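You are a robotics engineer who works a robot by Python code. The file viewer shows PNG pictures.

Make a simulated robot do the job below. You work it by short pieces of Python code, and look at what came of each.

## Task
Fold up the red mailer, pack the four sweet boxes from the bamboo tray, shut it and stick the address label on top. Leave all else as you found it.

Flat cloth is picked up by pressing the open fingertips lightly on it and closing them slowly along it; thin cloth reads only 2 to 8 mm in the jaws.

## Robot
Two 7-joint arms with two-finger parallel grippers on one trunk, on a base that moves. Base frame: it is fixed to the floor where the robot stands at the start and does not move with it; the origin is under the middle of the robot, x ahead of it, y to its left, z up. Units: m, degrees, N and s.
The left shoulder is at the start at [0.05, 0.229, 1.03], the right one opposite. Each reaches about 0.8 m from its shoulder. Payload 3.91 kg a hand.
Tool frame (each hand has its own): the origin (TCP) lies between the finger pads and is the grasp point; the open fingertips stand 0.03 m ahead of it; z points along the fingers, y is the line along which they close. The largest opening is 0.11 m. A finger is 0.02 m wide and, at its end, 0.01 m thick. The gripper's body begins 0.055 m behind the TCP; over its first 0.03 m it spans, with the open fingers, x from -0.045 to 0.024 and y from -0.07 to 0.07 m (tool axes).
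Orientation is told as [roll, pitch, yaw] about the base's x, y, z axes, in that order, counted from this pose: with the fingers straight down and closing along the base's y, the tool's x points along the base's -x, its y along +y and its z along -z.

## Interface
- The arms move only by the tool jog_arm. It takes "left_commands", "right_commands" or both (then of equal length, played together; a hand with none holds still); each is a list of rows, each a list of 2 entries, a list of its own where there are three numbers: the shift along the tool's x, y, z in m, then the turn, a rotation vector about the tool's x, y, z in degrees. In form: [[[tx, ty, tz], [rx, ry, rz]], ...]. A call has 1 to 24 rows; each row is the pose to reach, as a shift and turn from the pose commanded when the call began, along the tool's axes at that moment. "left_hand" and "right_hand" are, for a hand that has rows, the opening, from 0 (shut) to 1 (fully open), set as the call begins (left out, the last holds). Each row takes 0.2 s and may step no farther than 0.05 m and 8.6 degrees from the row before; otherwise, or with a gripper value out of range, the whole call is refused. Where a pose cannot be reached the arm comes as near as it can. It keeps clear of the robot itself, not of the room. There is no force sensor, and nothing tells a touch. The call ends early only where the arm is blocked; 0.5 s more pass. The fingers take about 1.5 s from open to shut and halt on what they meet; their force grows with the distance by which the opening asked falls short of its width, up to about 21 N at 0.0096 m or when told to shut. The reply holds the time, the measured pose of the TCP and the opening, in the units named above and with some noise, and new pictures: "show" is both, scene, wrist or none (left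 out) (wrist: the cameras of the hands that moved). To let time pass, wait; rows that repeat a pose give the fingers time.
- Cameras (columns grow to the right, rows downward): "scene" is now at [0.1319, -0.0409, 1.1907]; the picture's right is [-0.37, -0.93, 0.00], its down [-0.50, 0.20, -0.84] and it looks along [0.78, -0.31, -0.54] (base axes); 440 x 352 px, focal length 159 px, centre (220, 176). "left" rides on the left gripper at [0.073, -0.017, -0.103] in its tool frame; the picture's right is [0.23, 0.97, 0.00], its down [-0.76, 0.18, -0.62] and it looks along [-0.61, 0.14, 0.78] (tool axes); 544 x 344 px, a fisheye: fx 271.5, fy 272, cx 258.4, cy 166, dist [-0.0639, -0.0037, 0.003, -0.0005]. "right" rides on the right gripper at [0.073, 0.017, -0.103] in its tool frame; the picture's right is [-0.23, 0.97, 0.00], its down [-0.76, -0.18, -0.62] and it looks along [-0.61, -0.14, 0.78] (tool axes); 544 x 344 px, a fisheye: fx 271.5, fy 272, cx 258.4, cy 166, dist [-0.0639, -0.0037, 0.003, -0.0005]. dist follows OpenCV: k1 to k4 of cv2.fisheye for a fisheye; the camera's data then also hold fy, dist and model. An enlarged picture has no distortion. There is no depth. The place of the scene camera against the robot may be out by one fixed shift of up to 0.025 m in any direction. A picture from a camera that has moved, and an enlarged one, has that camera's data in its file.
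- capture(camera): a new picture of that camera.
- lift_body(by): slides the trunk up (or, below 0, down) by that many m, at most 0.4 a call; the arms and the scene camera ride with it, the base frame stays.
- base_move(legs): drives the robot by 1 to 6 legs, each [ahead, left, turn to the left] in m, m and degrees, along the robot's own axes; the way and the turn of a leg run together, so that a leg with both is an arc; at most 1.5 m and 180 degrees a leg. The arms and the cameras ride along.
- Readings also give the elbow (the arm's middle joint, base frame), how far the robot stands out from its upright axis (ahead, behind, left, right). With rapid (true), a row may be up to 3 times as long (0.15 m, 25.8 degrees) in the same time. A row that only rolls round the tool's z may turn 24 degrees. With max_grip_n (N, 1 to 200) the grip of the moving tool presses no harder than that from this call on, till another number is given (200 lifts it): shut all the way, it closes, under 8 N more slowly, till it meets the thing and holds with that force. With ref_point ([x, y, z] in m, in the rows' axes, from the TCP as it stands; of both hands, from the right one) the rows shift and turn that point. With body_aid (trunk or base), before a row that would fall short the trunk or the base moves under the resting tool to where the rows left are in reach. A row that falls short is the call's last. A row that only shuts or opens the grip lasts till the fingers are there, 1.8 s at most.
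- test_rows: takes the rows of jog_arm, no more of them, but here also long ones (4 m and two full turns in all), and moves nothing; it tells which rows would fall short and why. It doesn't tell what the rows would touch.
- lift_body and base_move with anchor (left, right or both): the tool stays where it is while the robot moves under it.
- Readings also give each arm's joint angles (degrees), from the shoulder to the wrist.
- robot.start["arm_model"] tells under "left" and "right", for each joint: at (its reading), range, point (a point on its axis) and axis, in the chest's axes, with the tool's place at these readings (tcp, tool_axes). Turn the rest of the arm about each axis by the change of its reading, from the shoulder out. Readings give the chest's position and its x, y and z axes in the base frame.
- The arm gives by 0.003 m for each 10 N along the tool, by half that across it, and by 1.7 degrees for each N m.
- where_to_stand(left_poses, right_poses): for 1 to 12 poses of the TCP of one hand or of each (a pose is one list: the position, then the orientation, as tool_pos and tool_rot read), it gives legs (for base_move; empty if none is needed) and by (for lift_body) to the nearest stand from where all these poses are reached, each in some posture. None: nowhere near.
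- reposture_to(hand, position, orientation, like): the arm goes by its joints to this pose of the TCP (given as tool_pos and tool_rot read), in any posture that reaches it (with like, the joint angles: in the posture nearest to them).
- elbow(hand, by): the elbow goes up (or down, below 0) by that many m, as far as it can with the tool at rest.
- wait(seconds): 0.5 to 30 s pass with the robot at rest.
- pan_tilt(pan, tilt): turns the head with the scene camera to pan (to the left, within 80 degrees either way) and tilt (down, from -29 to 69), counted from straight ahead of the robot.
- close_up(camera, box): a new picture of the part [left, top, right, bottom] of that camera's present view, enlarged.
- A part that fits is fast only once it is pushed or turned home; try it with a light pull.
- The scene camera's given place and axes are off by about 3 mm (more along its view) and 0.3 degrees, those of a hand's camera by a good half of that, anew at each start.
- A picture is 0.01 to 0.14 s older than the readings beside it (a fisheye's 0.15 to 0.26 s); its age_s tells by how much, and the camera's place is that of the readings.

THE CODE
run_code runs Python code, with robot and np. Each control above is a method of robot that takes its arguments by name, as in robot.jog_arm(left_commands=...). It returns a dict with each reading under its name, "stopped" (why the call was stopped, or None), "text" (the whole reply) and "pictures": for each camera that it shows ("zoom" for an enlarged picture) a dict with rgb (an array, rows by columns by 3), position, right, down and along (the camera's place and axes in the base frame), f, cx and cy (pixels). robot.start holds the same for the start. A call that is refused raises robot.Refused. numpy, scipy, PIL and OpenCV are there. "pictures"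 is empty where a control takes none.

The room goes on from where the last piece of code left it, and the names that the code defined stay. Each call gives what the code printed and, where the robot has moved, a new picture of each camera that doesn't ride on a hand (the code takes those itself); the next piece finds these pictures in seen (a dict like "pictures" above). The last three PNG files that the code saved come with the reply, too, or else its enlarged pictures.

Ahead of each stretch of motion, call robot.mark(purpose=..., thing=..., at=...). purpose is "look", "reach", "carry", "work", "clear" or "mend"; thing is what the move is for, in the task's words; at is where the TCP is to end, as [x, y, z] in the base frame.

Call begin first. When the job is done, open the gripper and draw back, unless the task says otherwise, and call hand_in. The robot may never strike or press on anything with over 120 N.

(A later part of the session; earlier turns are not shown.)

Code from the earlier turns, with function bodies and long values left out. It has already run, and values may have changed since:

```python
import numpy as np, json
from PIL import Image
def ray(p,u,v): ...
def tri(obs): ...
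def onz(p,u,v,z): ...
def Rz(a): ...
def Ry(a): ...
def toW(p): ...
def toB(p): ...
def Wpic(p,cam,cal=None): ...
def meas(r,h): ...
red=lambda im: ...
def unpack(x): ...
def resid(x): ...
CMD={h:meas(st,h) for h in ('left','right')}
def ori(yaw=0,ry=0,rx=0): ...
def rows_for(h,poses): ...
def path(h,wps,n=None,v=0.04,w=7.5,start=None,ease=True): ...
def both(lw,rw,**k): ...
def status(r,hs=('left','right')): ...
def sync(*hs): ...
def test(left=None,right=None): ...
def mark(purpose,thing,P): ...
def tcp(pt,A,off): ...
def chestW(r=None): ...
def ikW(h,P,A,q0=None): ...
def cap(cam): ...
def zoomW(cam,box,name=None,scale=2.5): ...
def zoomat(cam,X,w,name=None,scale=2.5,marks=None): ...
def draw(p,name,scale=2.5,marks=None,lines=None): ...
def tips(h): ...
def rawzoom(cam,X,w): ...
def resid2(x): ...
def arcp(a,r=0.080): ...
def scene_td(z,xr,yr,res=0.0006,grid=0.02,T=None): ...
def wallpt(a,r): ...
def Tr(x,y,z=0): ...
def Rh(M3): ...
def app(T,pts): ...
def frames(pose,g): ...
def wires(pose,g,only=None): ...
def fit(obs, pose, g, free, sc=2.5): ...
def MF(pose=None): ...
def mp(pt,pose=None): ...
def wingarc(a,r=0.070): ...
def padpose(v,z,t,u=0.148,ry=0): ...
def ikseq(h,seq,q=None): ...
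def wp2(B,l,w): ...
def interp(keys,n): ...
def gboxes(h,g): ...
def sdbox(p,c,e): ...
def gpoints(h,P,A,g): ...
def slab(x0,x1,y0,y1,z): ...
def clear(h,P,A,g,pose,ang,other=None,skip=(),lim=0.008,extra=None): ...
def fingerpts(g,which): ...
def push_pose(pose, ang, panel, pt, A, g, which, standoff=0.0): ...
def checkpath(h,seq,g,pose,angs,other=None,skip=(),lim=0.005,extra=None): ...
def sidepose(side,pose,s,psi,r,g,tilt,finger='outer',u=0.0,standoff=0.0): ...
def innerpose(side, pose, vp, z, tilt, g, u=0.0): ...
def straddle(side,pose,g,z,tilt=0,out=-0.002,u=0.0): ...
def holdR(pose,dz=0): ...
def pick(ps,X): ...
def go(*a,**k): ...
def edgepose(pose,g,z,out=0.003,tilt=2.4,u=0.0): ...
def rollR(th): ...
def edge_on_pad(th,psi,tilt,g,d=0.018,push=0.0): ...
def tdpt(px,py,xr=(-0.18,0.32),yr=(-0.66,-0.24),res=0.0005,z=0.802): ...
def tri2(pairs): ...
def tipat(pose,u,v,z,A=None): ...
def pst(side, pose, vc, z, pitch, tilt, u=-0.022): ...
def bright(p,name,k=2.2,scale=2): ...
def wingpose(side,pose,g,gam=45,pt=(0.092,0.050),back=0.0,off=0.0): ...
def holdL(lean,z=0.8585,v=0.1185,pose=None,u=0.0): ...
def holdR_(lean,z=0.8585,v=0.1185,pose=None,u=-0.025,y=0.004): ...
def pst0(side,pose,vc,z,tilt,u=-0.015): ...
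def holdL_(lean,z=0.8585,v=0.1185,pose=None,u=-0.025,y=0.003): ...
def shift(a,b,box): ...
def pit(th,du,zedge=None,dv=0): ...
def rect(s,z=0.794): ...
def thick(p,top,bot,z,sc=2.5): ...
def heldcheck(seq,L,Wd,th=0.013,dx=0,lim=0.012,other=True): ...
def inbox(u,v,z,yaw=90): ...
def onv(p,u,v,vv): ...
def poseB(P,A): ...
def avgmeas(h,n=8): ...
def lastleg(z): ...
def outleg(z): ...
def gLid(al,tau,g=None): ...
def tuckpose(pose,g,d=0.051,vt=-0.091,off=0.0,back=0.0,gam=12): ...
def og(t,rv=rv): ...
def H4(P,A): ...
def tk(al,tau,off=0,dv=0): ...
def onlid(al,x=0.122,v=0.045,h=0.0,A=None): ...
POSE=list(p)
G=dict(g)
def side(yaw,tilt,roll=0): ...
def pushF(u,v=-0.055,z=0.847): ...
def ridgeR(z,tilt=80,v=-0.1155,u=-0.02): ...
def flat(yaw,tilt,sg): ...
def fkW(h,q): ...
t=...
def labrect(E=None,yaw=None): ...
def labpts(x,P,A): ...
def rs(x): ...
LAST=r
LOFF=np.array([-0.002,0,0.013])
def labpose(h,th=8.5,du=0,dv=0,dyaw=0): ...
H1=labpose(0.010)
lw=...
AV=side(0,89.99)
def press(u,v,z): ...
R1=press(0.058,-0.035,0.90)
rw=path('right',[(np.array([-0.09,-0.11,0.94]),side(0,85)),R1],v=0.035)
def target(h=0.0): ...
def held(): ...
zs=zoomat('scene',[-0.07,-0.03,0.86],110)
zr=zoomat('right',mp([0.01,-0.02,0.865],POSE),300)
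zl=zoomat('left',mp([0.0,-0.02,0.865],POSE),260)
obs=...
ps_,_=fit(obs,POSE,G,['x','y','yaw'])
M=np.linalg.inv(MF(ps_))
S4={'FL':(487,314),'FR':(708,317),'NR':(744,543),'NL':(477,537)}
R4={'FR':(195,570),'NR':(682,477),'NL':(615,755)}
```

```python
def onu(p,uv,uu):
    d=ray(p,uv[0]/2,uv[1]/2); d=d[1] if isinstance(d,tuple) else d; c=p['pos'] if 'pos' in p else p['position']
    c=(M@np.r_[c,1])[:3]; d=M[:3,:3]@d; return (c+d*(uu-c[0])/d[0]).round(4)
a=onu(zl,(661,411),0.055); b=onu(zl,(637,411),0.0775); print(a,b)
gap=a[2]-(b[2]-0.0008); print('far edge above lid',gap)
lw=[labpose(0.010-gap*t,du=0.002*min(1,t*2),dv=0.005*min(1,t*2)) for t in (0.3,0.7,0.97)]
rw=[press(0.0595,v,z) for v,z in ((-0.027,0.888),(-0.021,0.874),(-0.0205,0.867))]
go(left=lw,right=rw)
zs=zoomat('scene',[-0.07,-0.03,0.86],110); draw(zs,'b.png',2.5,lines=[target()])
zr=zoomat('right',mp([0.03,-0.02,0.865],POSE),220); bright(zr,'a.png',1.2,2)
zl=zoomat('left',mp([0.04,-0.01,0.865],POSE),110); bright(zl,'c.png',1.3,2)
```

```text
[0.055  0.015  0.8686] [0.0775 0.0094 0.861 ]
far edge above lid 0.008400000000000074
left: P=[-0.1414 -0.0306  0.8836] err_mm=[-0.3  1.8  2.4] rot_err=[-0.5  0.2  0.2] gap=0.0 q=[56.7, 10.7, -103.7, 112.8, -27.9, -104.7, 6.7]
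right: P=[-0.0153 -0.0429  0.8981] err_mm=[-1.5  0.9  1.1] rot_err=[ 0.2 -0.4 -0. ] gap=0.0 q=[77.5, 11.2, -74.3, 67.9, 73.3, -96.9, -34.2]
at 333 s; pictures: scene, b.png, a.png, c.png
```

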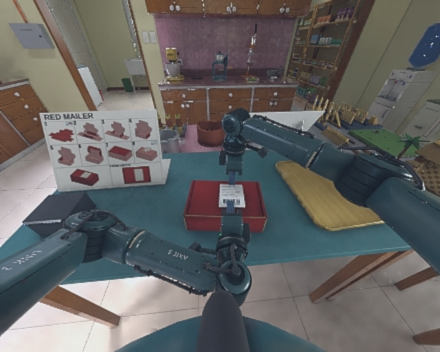

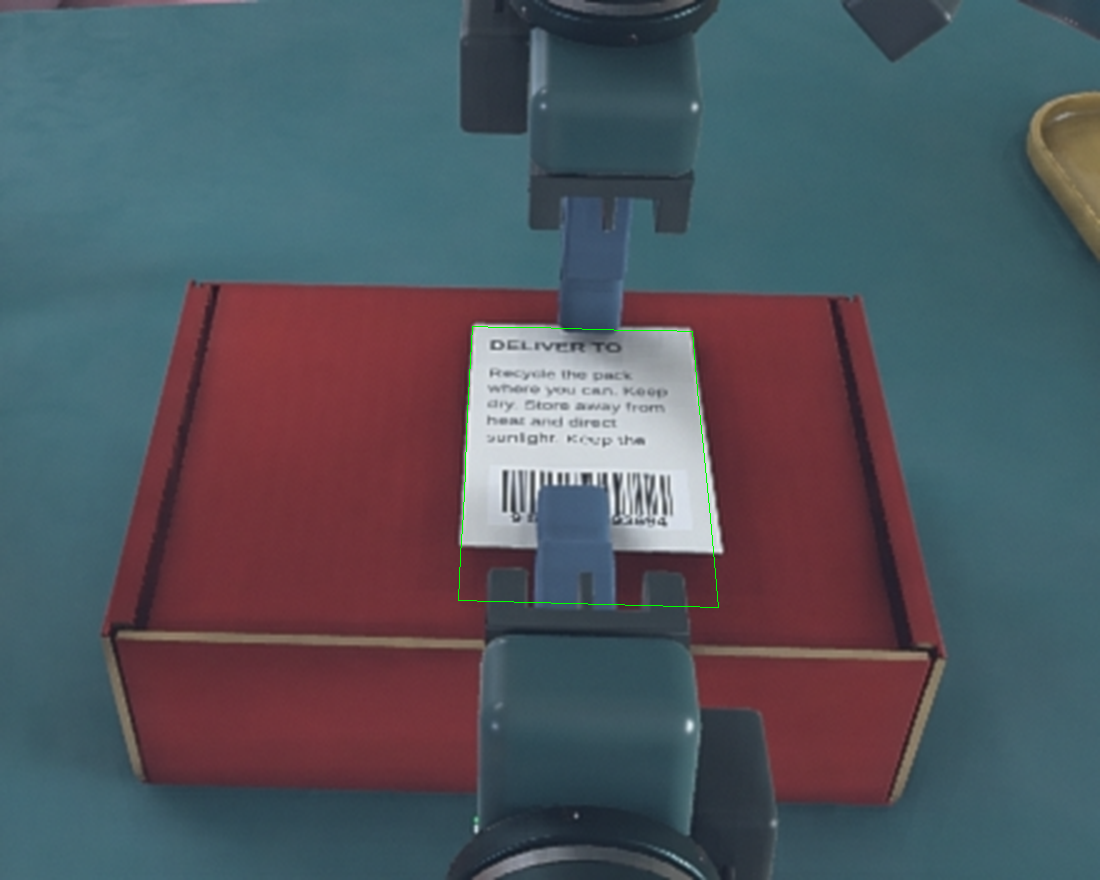

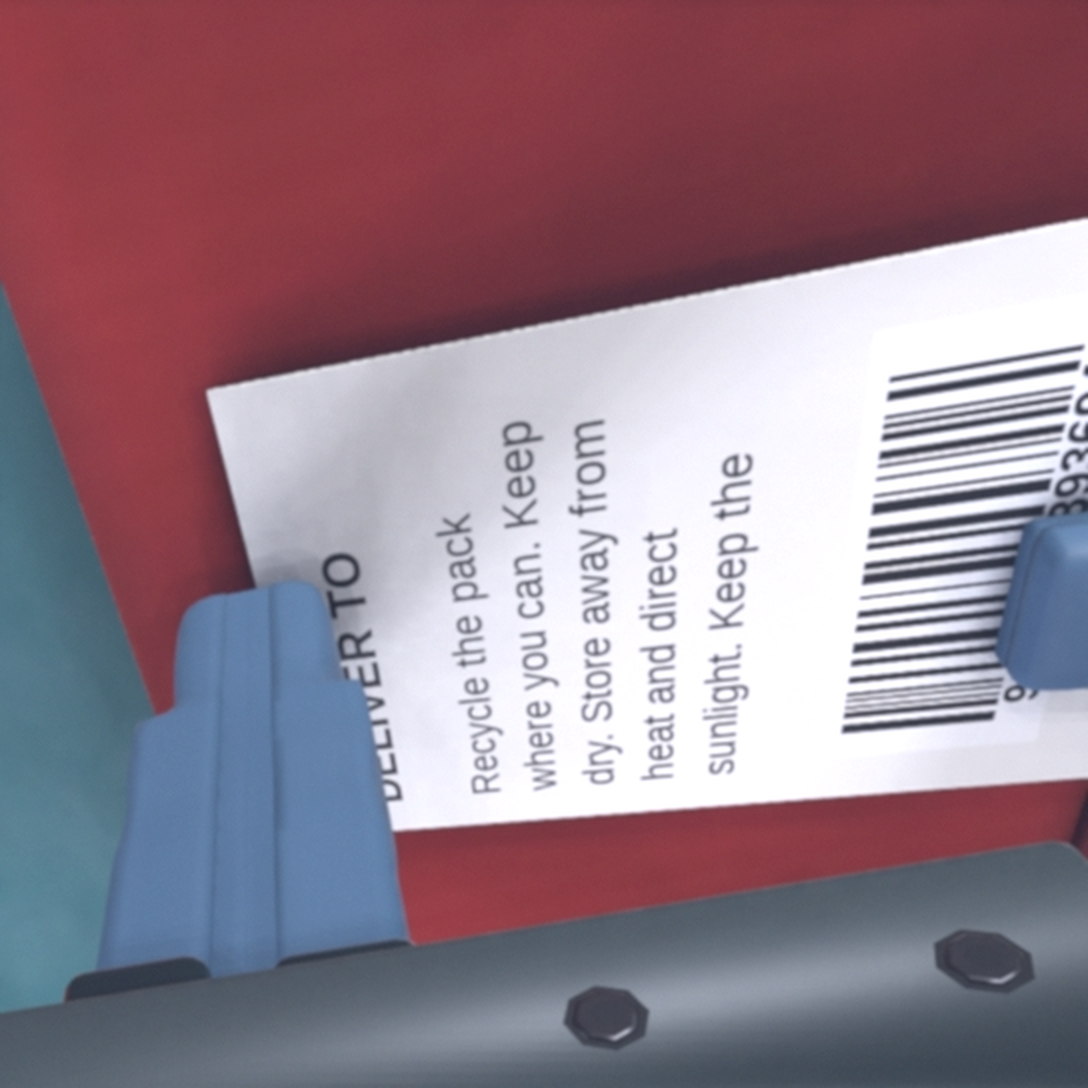

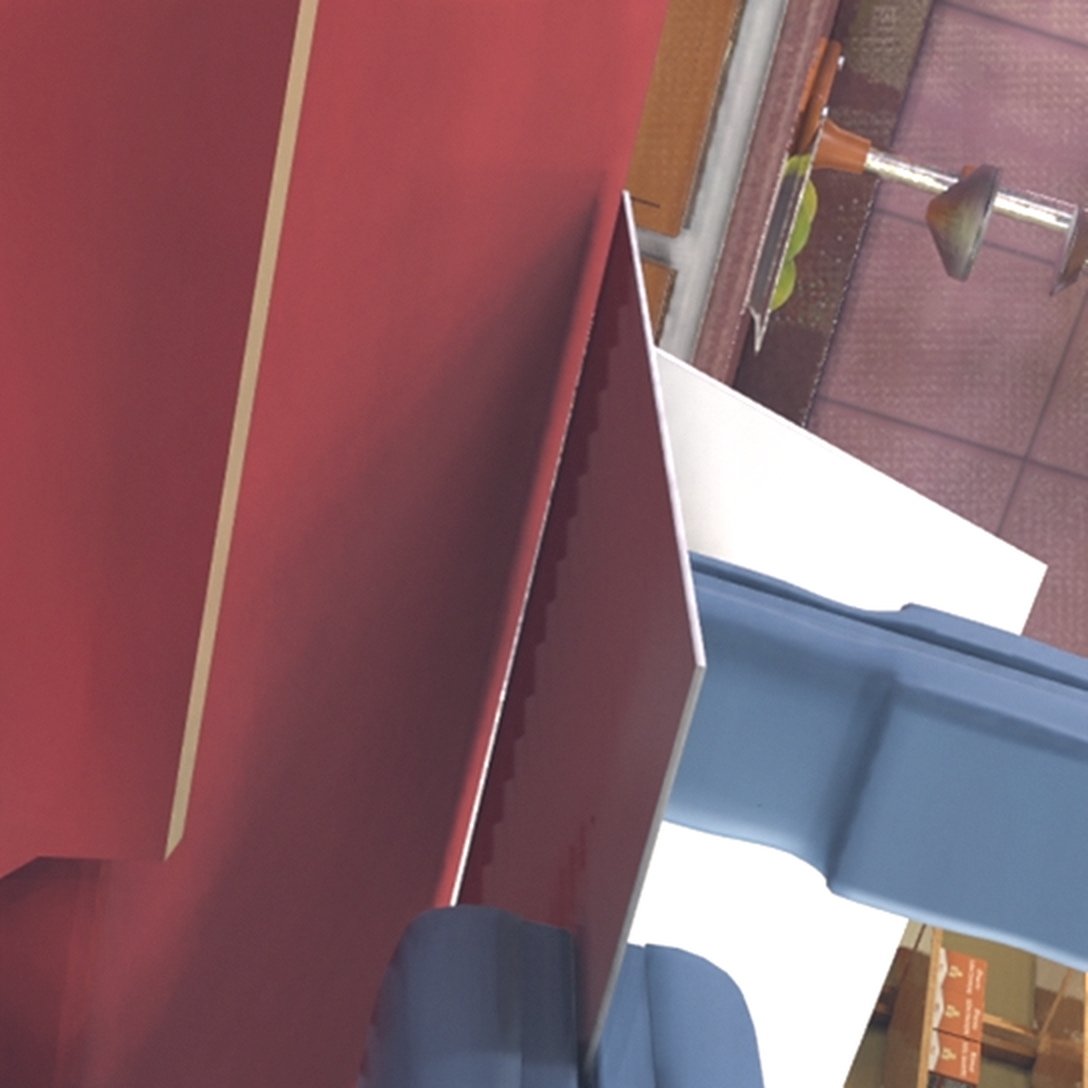

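```python
Pl,Al=CMD['left']
mark('work','address label',press(0.0595,-0.0205,0.8585)[0])
go(left=[(Pl+[0,0,-0.002],Al)],right=[press(0.0595,-0.0205,z) for z in (0.864,0.8605,0.8583)])
zs=zoomat('scene',[-0.07,-0.03,0.86],110); draw(zs,'b.png',2.5,lines=[target()])
zr=zoomat('right',mp([0.0,-0.02,0.865],POSE),260); bright(zr,'a.png',1.1,2)
zl=zoomat('left',mp([0.0,-0.02,0.865],POSE),150); bright(zl,'c.png',1.3,2)
```

```text
left: P=[-0.1416 -0.0308  0.8811] err_mm=[-0.5  1.6  1.9] rot_err=[-0.2  0.1  0.1] gap=0.0 q=[56.5, 10.7, -103.9, 112.5, -28.0, -104.5, 6.8]
right: P=[-0.0151 -0.0423  0.8928] err_mm=[-1.2  1.5  4.5] rot_err=[ 0.2 -0.5 -0. ] gap=0.0 q=[77.0, 11.2, -74.5, 67.7, 72.9, -96.4, -34.3]
at 334 s; pictures: scene, b.png, a.png, c.png
```

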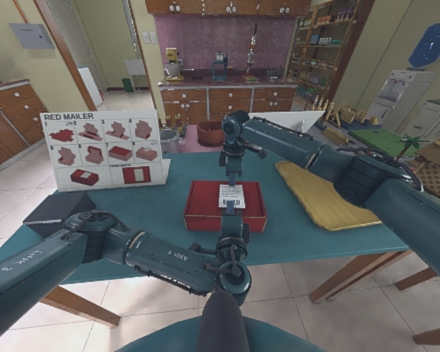

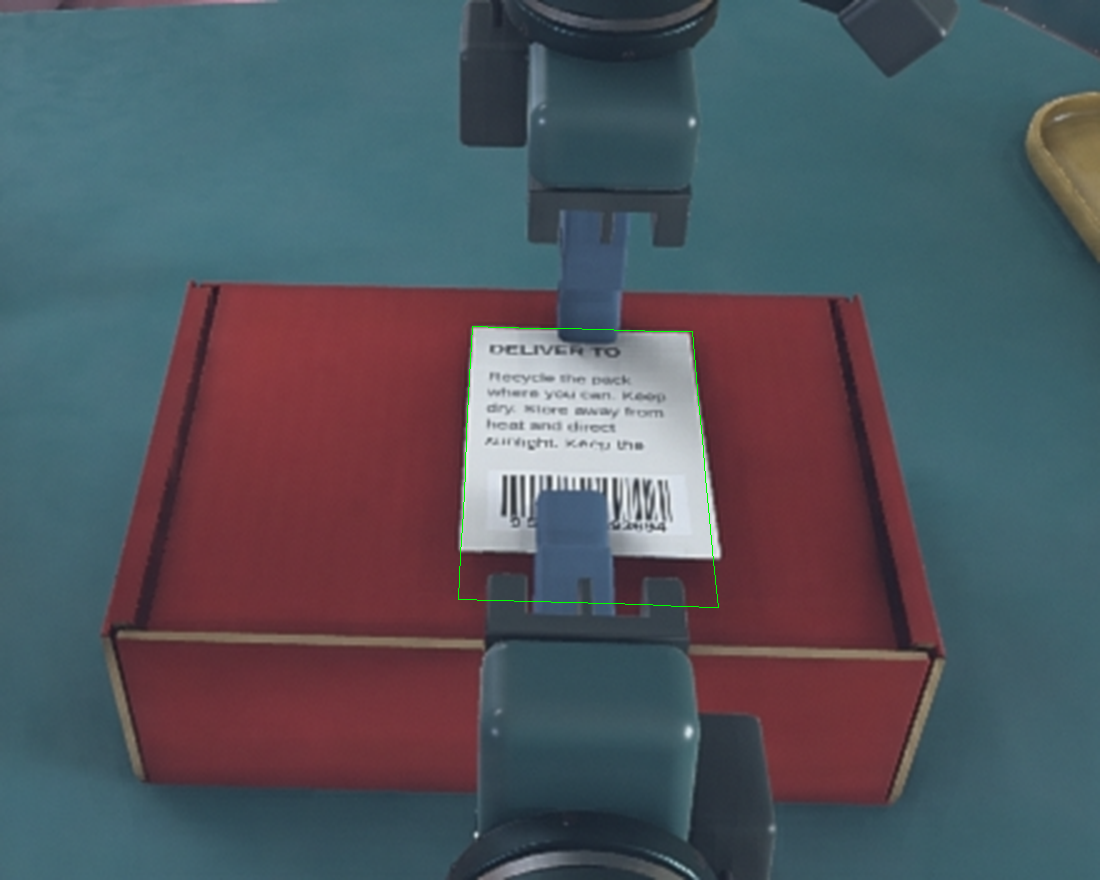

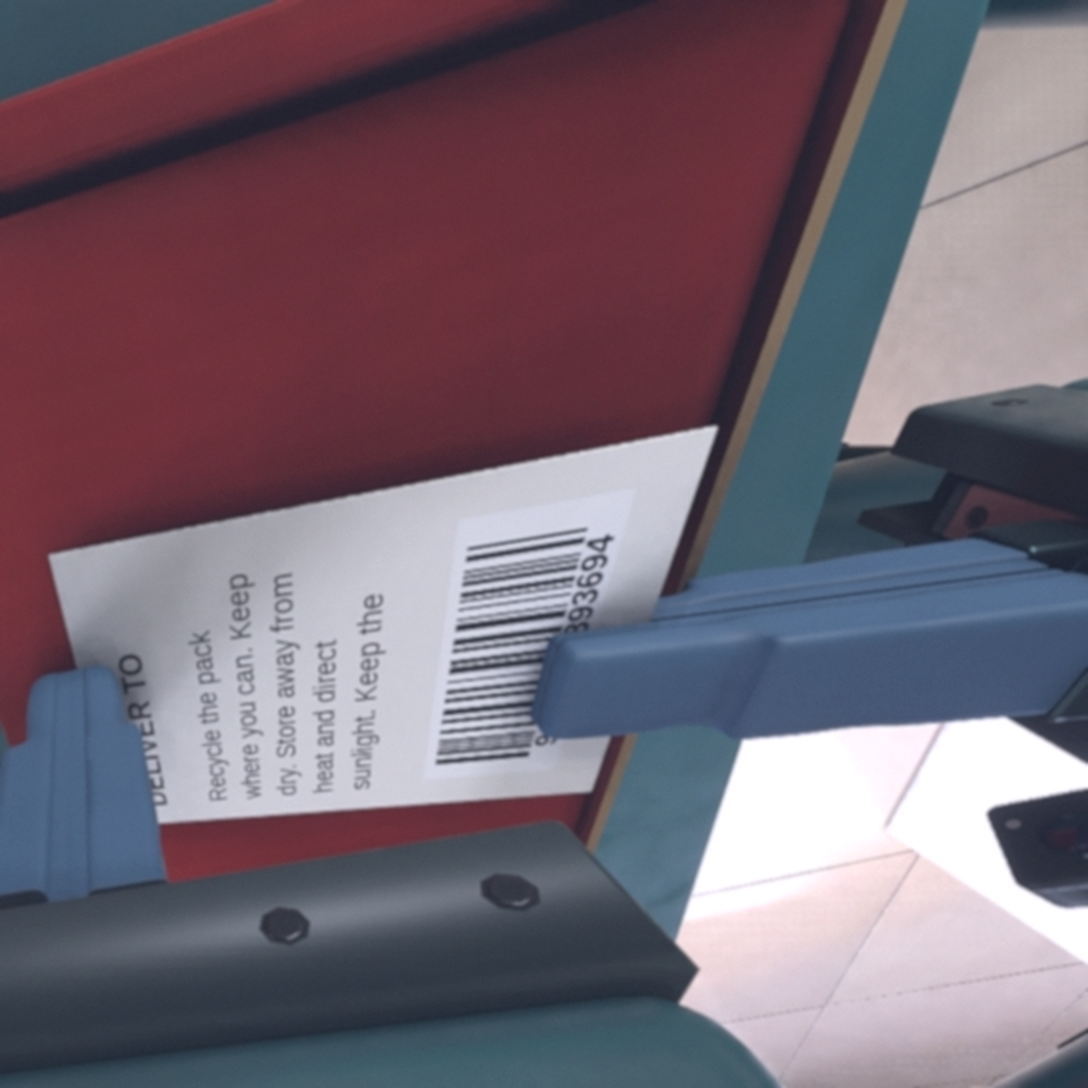

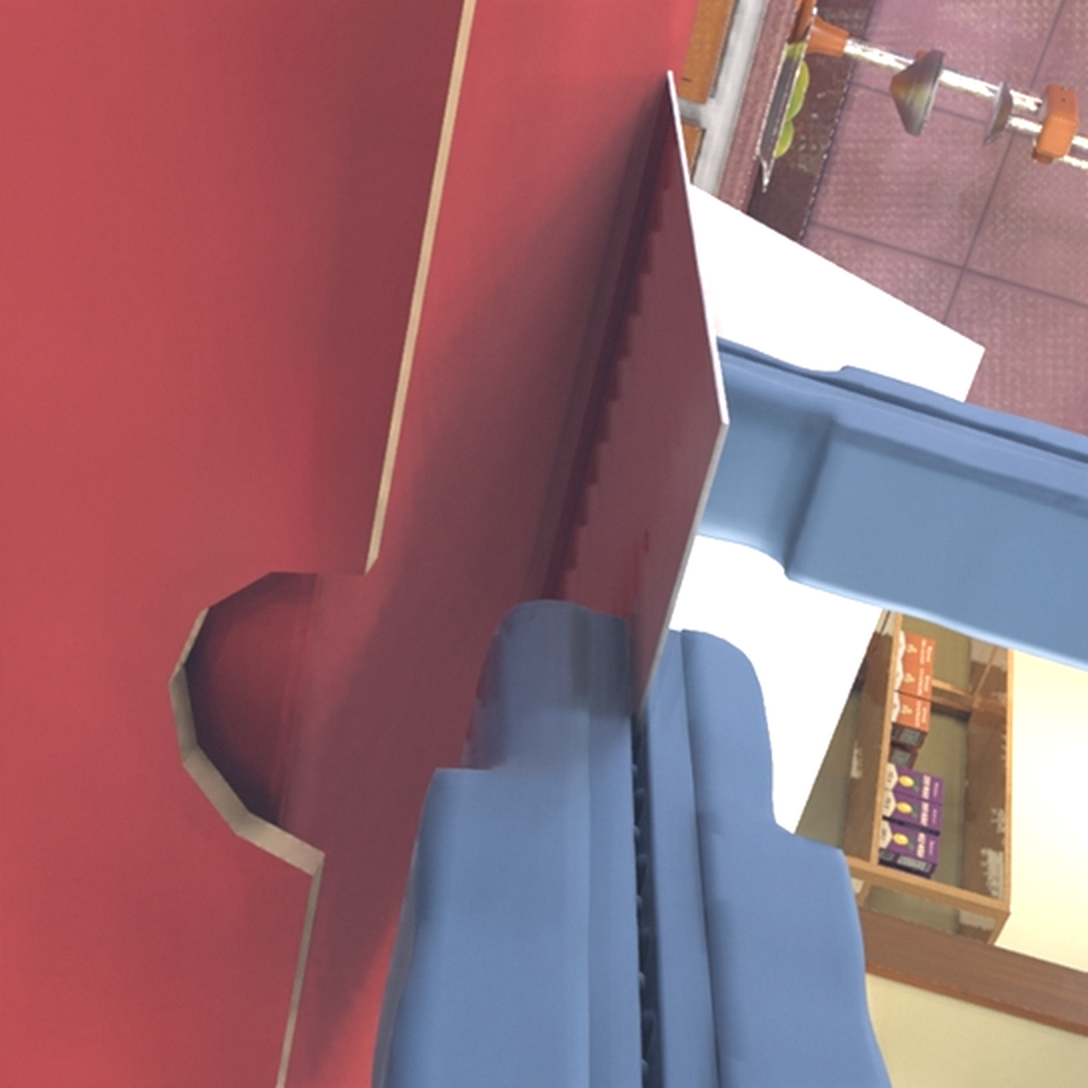

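```python
Pl,Al=CMD['left']; bk=-(Rz(POSE[2])@[1,0,0])
rows=[(Pl+b*bk+[0,0,h],Al) for b,h in ((0.007,0),(0.018,0),(0.034,0.002),(0.048,0.006))]
mark('clear','address label',rows[-1][0])
go(left=[(Pl,Al)],lh=0.005/0.11,quiet=True)
go(left=rows)
zs=zoomat('scene',[-0.07,-0.03,0.86],110); draw(zs,'b.png',2.5,lines=[target()])
zl=zoomat('left',mp([0.0,-0.02,0.865],POSE),150); bright(zl,'c.png',1.3,2)
```

```text
left: P=[-0.1902 -0.0298  0.8873] err_mm=[-1.1  1.   2.1] rot_err=[-0.2  0.1  0.1] gap=0.004 q=[47.4, 10.4, -101.4, 118.5, -38.1, -109.0, -1.9]
at 336 s; pictures: scene, b.png, c.png
```

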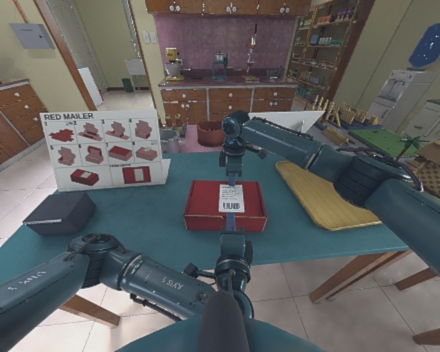

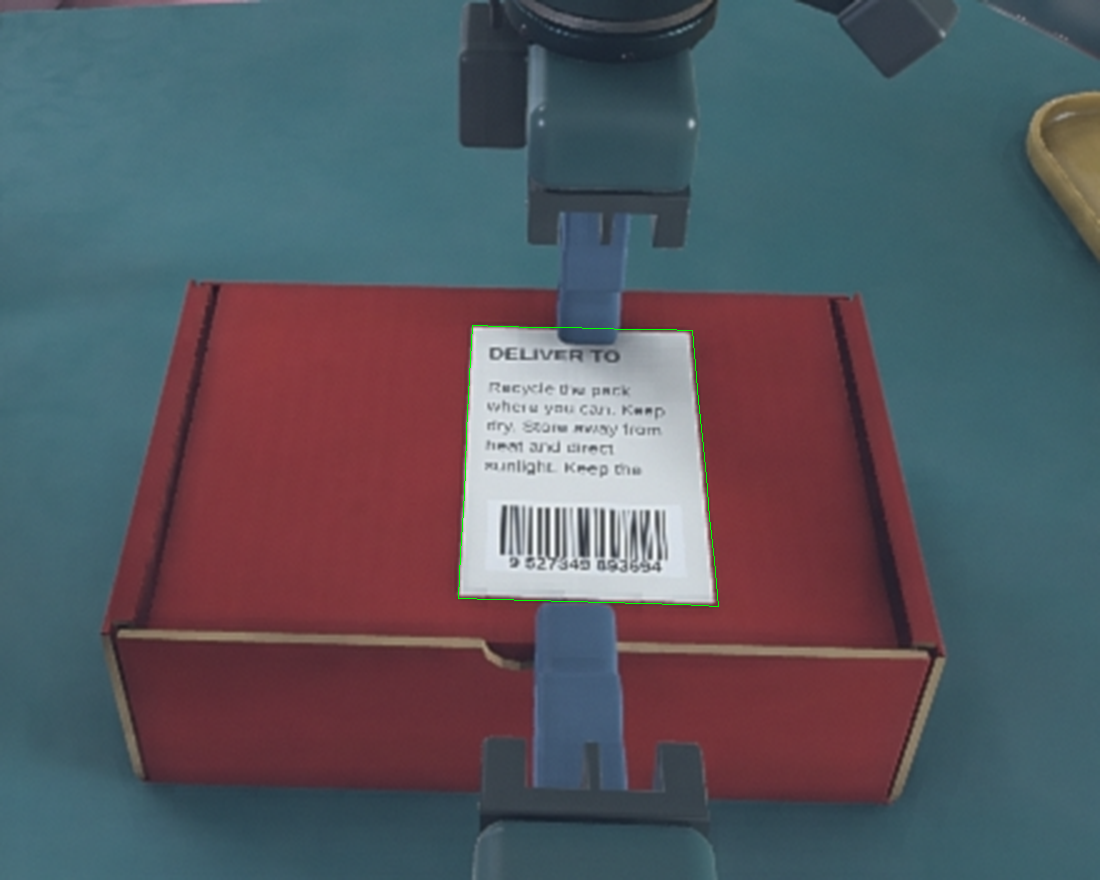

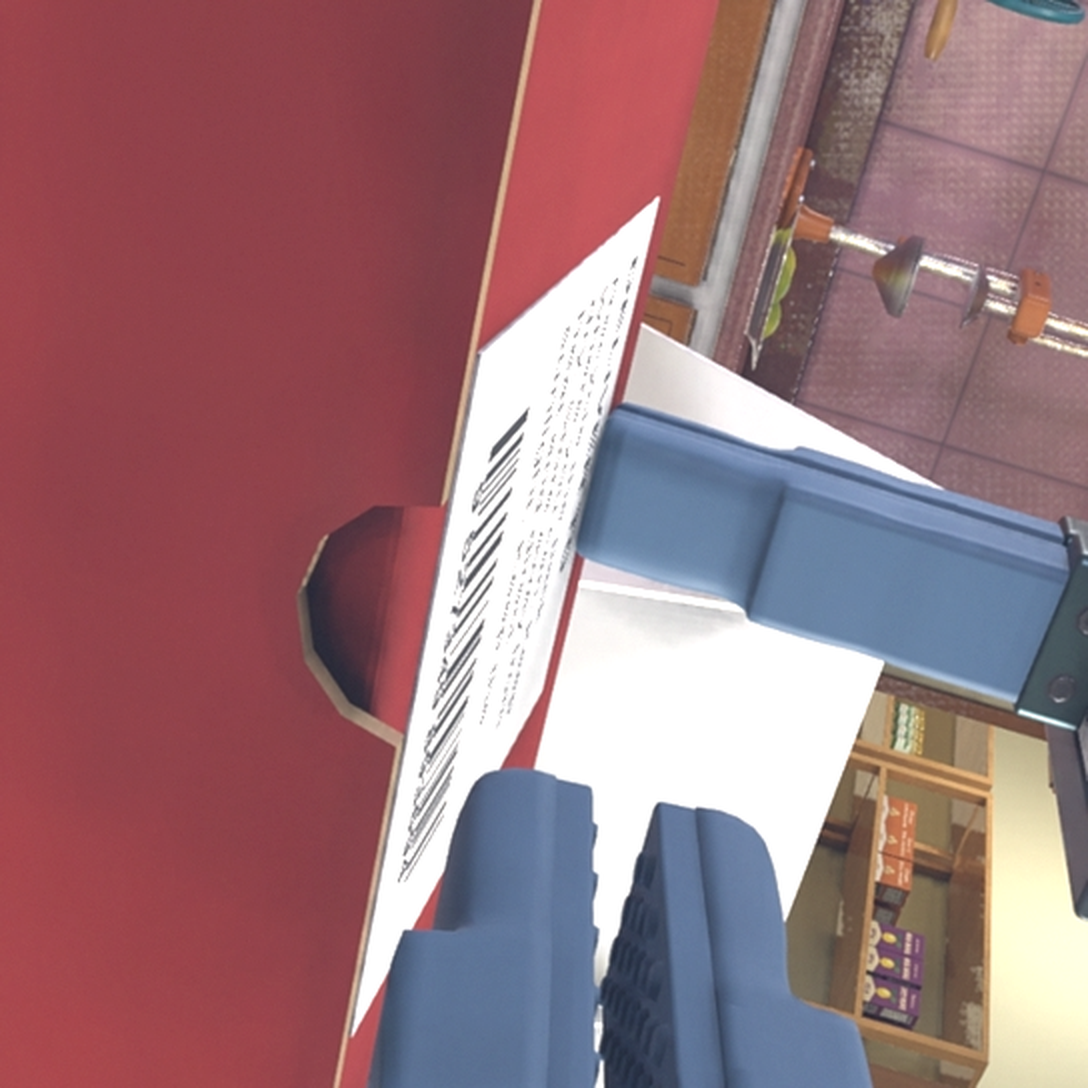

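```python
Pl,Al=CMD['left']
lw=path('left',[(np.array([-0.215,-0.02,0.92]),flat(-6,12,1)),(np.array([-0.235,-0.005,0.965]),flat(-12,18,1))],n=7)
rw=[press(u,-0.021,z) for u,z in ((0.0595,0.866),(0.045,0.873),(0.015,0.873),(0.002,0.867),(0.001,0.860),(0.001,0.856),(0.001,0.8552),(0.001,0.8552),(0.001,0.8552))]
t=robot.test_rows(left_commands=rows_for('left',lw+lw[-1:]*2),right_commands=rows_for('right',rw))['text']; print(t); assert 'every row' in t
mark('work','address label',rw[-1][0])
go(left=lw,right=rw)
zs=zoomat('scene',[-0.07,-0.03,0.86],110); draw(zs,'b.png',2.5,lines=[target()])
zr=zoomat('right',mp([0.0,-0.02,0.865],POSE),280); bright(zr,'a.png',1.1,2)
```

```text
left hand would fall short: row 3, 4, 5, 6, 7, 8, 9 (row 3: the arm would meet the robot's body; short by 0.006 m and 1.0 degrees; the last pose is in reach with the trunk moved by 0.15 m; with body_aid the robot looks for a place from which the rows are in reach)
Traceback (most recent call last):
  File "code235", line 4, in <module>
    t=robot.test_rows(left_commands=rows_for('left',lw+lw[-1:]*2),right_commands=rows_for('right',rw))['text']; print(t); assert 'every row' in t
                                                                                                                                 ^^^^^^^^^^^^^^^^
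AssertionError
at 336 s; pictures: scene
```

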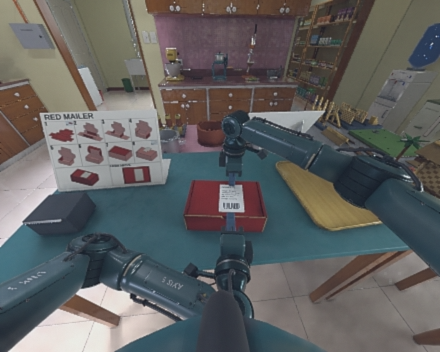

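```python
for end in ([-0.15,0.22,0.96],[-0.13,0.22,0.96],[-0.15,0.15,0.96]):
    lw=path('left',[(np.array([-0.185,0.04,0.915]),flat(-2,9,1)),(np.array(end),flat(0,10,1))],n=9)
    t=robot.test_rows(left_commands=rows_for('left',lw),right_commands=rows_for('right',rw))['text']; print(end,t)
    if 'every row' in t: break
assert 'every row' in t
checkpath('left',lw,0.004,POSE,G,(*rw[4],0),lim=0.015)
mark('work','address label',rw[-1][0])
go(left=lw,right=rw)
zs=zoomat('scene',[-0.07,-0.03,0.86],110); draw(zs,'b.png',2.5,lines=[target()])
zr=zoomat('right',mp([0.0,-0.02,0.865],POSE),280); bright(zr,'a.png',1.1,2)
```

```text
[-0.15, 0.22, 0.96] left hand would fall short: row 6, 7, 8, 9 (row 6: joint 4 at its end (1 is at the shoulder); short by 0.019 m and 0.0 degrees; the last pose is in reach with the trunk moved by 0.05 m; with body_aid the robot looks for a place from which the rows are in reach)
[-0.13, 0.22, 0.96] left hand would fall short: row 7, 8 (row 7: joint 4 at its end (1 is at the shoulder); short by 0.036 m and 0.0 degrees; another posture of the arm reaches the last pose; with body_aid the robot looks for a place from which the rows are in reach)
[-0.15, 0.15, 0.96] left hand would fall short: row 9 (row 9: joint 4 at its end (1 is at the shoulder); short by 0.011 m and 0.0 degrees; the last pose is in reach with the trunk moved by 0.05 m; with body_aid the robot looks for a place from which the rows are in reach)
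Traceback (most recent call last):
  File "code236", line 5, in <module>
    assert 'every row' in t
           ^^^^^^^^^^^^^^^^
AssertionError
at 336 s; pictures: scene
```

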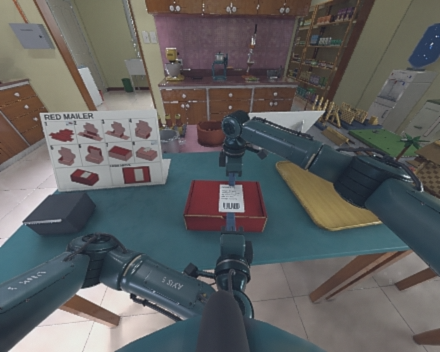

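```python
mark('work','address label',rw[-1][0])
go(right=rw)
zs=zoomat('scene',[-0.07,-0.03,0.86],110); draw(zs,'b.png',2.5,lines=[target()])
zl=zoomat('left',mp([0.0,-0.02,0.865],POSE),150); bright(zl,'c.png',1.1,2)
```

```text
right: P=[-0.0733 -0.0397  0.8903] err_mm=[-1.   2.7  5.1] rot_err=[ 0.2 -0.7 -0. ] gap=0.0 q=[74.8, 17.0, -75.4, 85.3, 74.0, -98.1, -22.8]
at 337 s; pictures: scene, b.png, c.png
```

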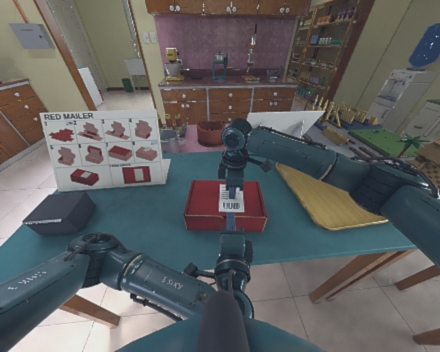

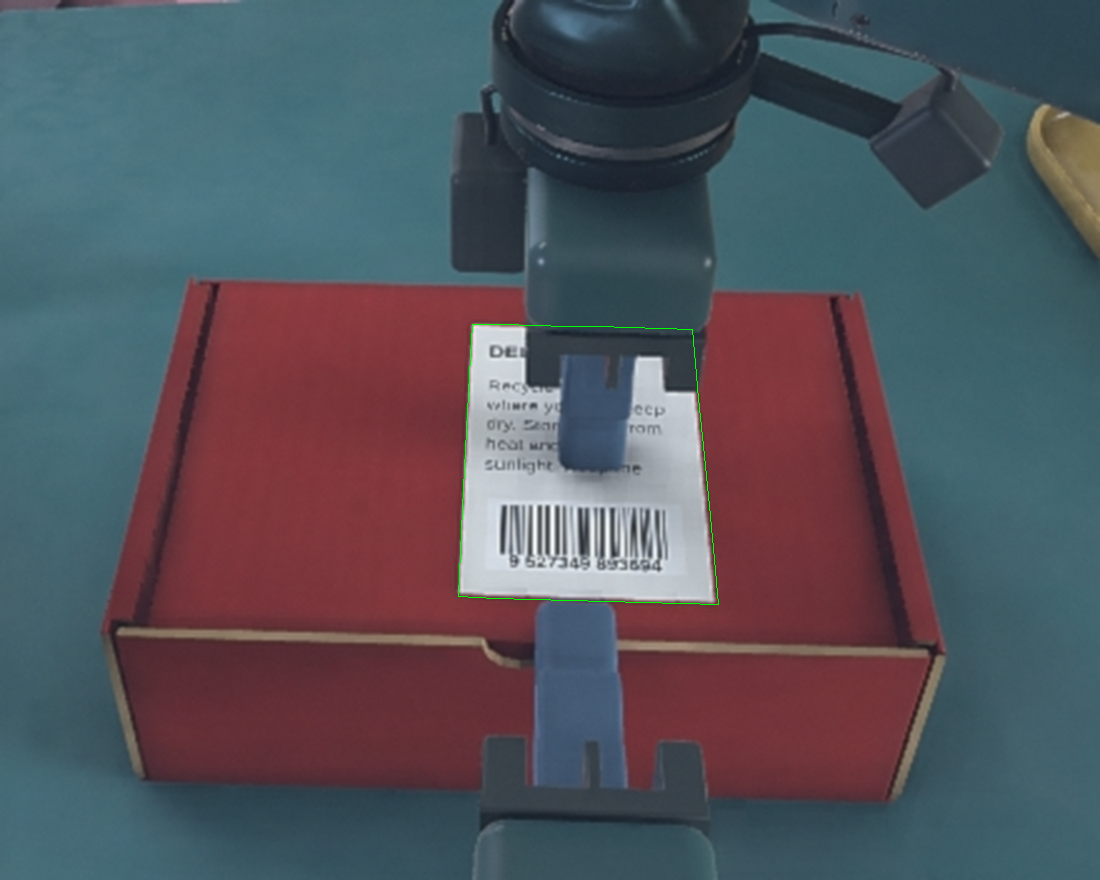

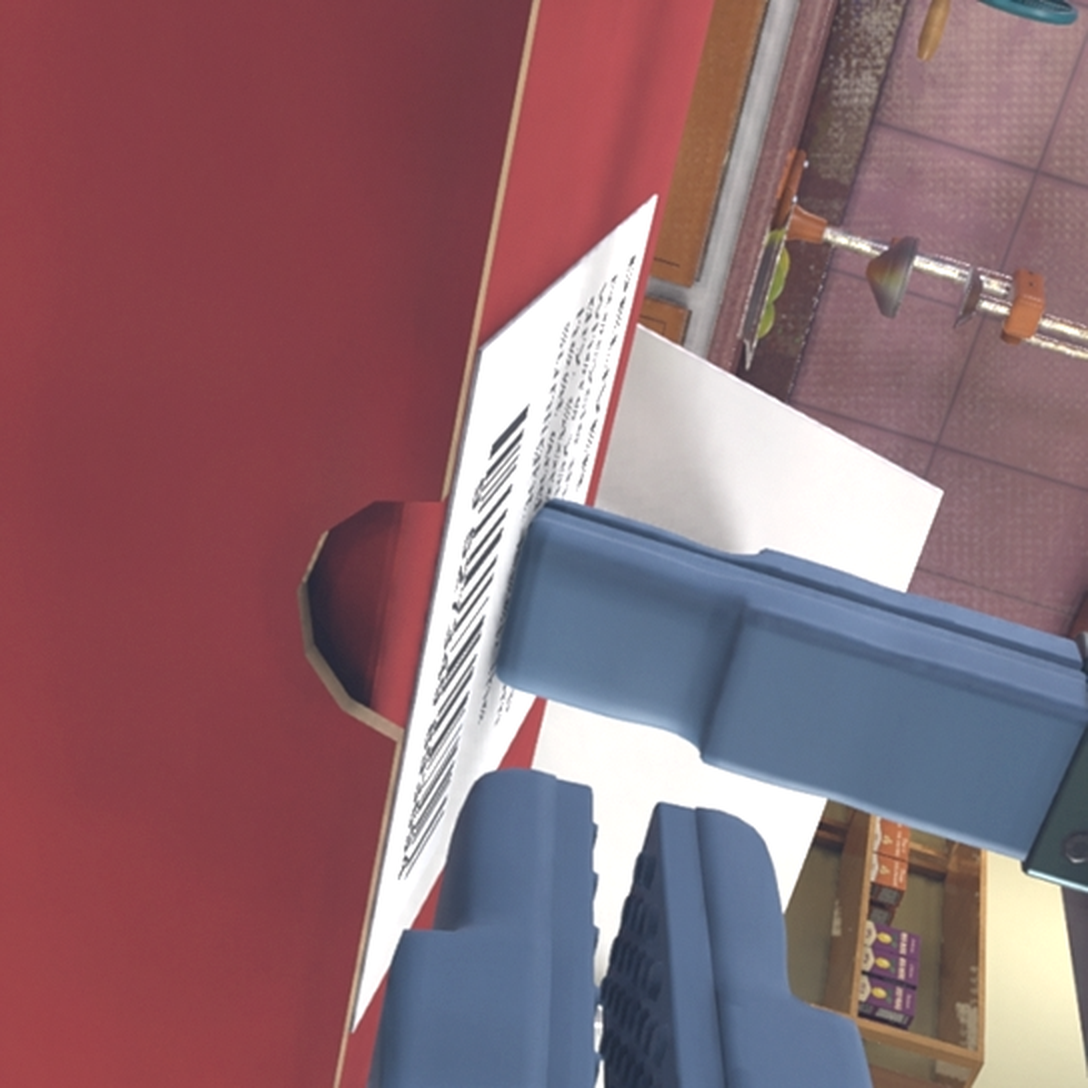

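```python
A2=Ry(-2)@AV
tp_=[A2@[0,s_*0.042,0.03] for s_ in (1,-1)]; print(np.round(tp_,4))
def press2(v,z): return (tcp(mp([0.0005,v,z],POSE),A2,[0,0,0.03]),A2)
near=min(tp_,key=lambda x:x[0]); far=max(tp_,key=lambda x:x[0]); assert near[2]<far[2]
go(right=[press(0.001,-0.021,0.864),press(0.001,-0.02,0.871)],quiet=True)
vL,vR=0.002,-0.0465
rw=[press2(v,z) for v,z in ((-0.014,0.873),(-0.005,0.873),(0.001,0.872),(vL,0.869),(vL,0.865),(vL,0.860),(vL,0.8558),(vL,0.8555),(vL,0.8555),(vL,0.864),(-0.012,0.871),(-0.036,0.871),(vR,0.866),(vR,0.860),(vR,0.8558),(vR,0.8555),(vR,0.8555))]
checkpath('right',rw,0.074,POSE,G,(*CMD['left'],0.004),skip=('lid','wL','wR','tuck'),lim=0.012)
mark('work','address label',rw[-1][0])
go(right=rw,rh=0.074/0.11)
zs=zoomat('scene',[-0.07,-0.03,0.86],110); draw(zs,'b.png',2.5,lines=[target()])
zr=zoomat('right',mp([0.0,-0.03,0.865],POSE),280); bright(zr,'a.png',1.1,2)
```

```text
[[-0.0409  0.0014 -0.0314]
 [ 0.043  -0.0014 -0.0285]]
right: P=[-0.0753 -0.068   0.8896] err_mm=[-0.6 -0.2  4.1] rot_err=[0.3 0.1 0.4] gap=0.0744 q=[73.7, 21.7, -74.3, 89.8, 73.0, -98.1, -23.9]
at 342 s; pictures: scene, b.png, a.png
```

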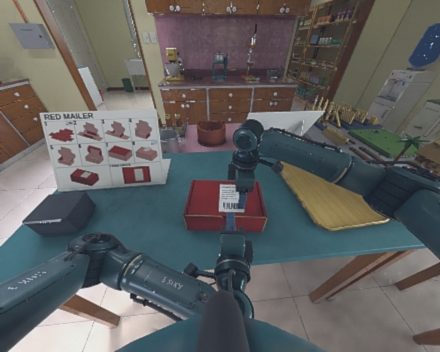

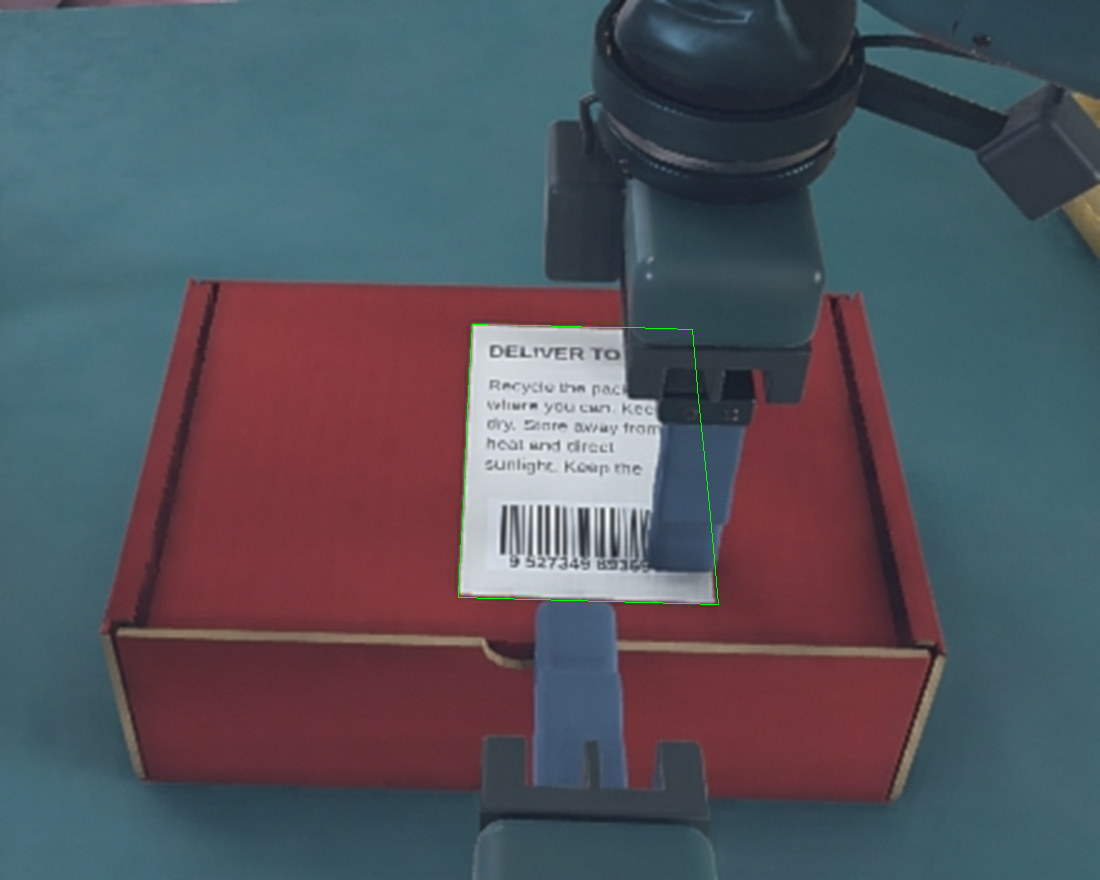

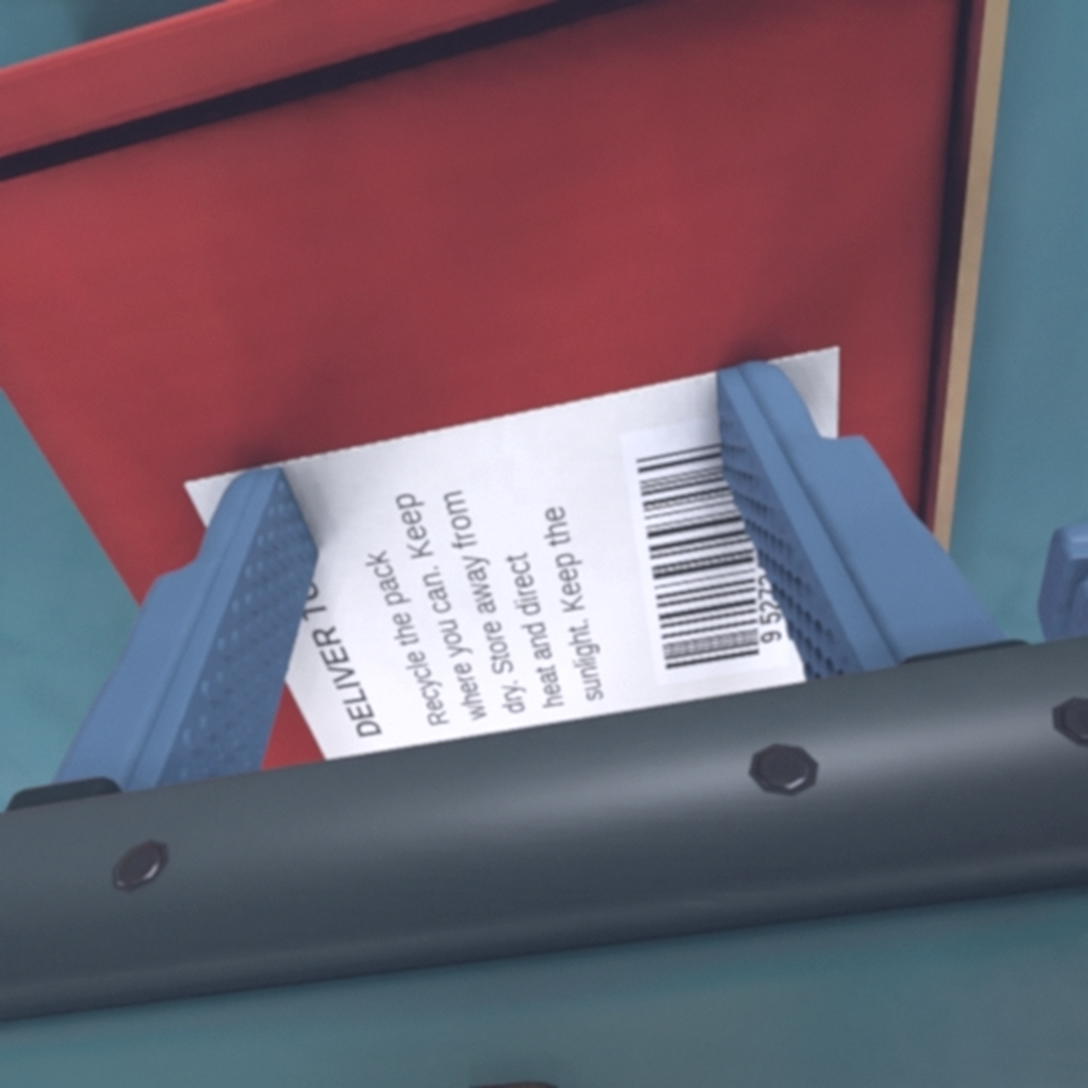

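```python
before=zoomat('scene',mp([-0.03,0.03,0.86],POSE),50); bl=zoomat('left',mp([-0.02,0.0,0.86],POSE),150); m0=meas(LAST,'right')[0]
mark('work','address label',press2(vR+0.007,0.8585)[0])
go(right=[press2(vR,0.8583),press2(vR+0.003,0.8583),press2(vR+0.007,0.8583)])
after=zoomat('scene',mp([-0.03,0.03,0.86],POSE),50); al=zoomat('left',mp([-0.02,0.0,0.86],POSE),150)
print('hand moved',(meas(LAST,'right')[0]-m0).round(4))
Image.fromarray(np.hstack([before['rgb'],after['rgb']])).resize((1760,704),Image.LANCZOS).save('a.png')
Image.fromarray(np.hstack([bl['rgb'],al['rgb']])).resize((1632,816),Image.LANCZOS).save('b.png')
```

```text
right: P=[-0.0755 -0.0606  0.89  ] err_mm=[-1.   0.2  1.7] rot_err=[ 0.  -0.   0.6] gap=0.0744 q=[73.9, 20.7, -74.5, 89.3, 72.8, -98.4, -23.6]
hand moved [-0.0002  0.0074  0.0004]
at 343 s; pictures: scene, a.png, b.png
```

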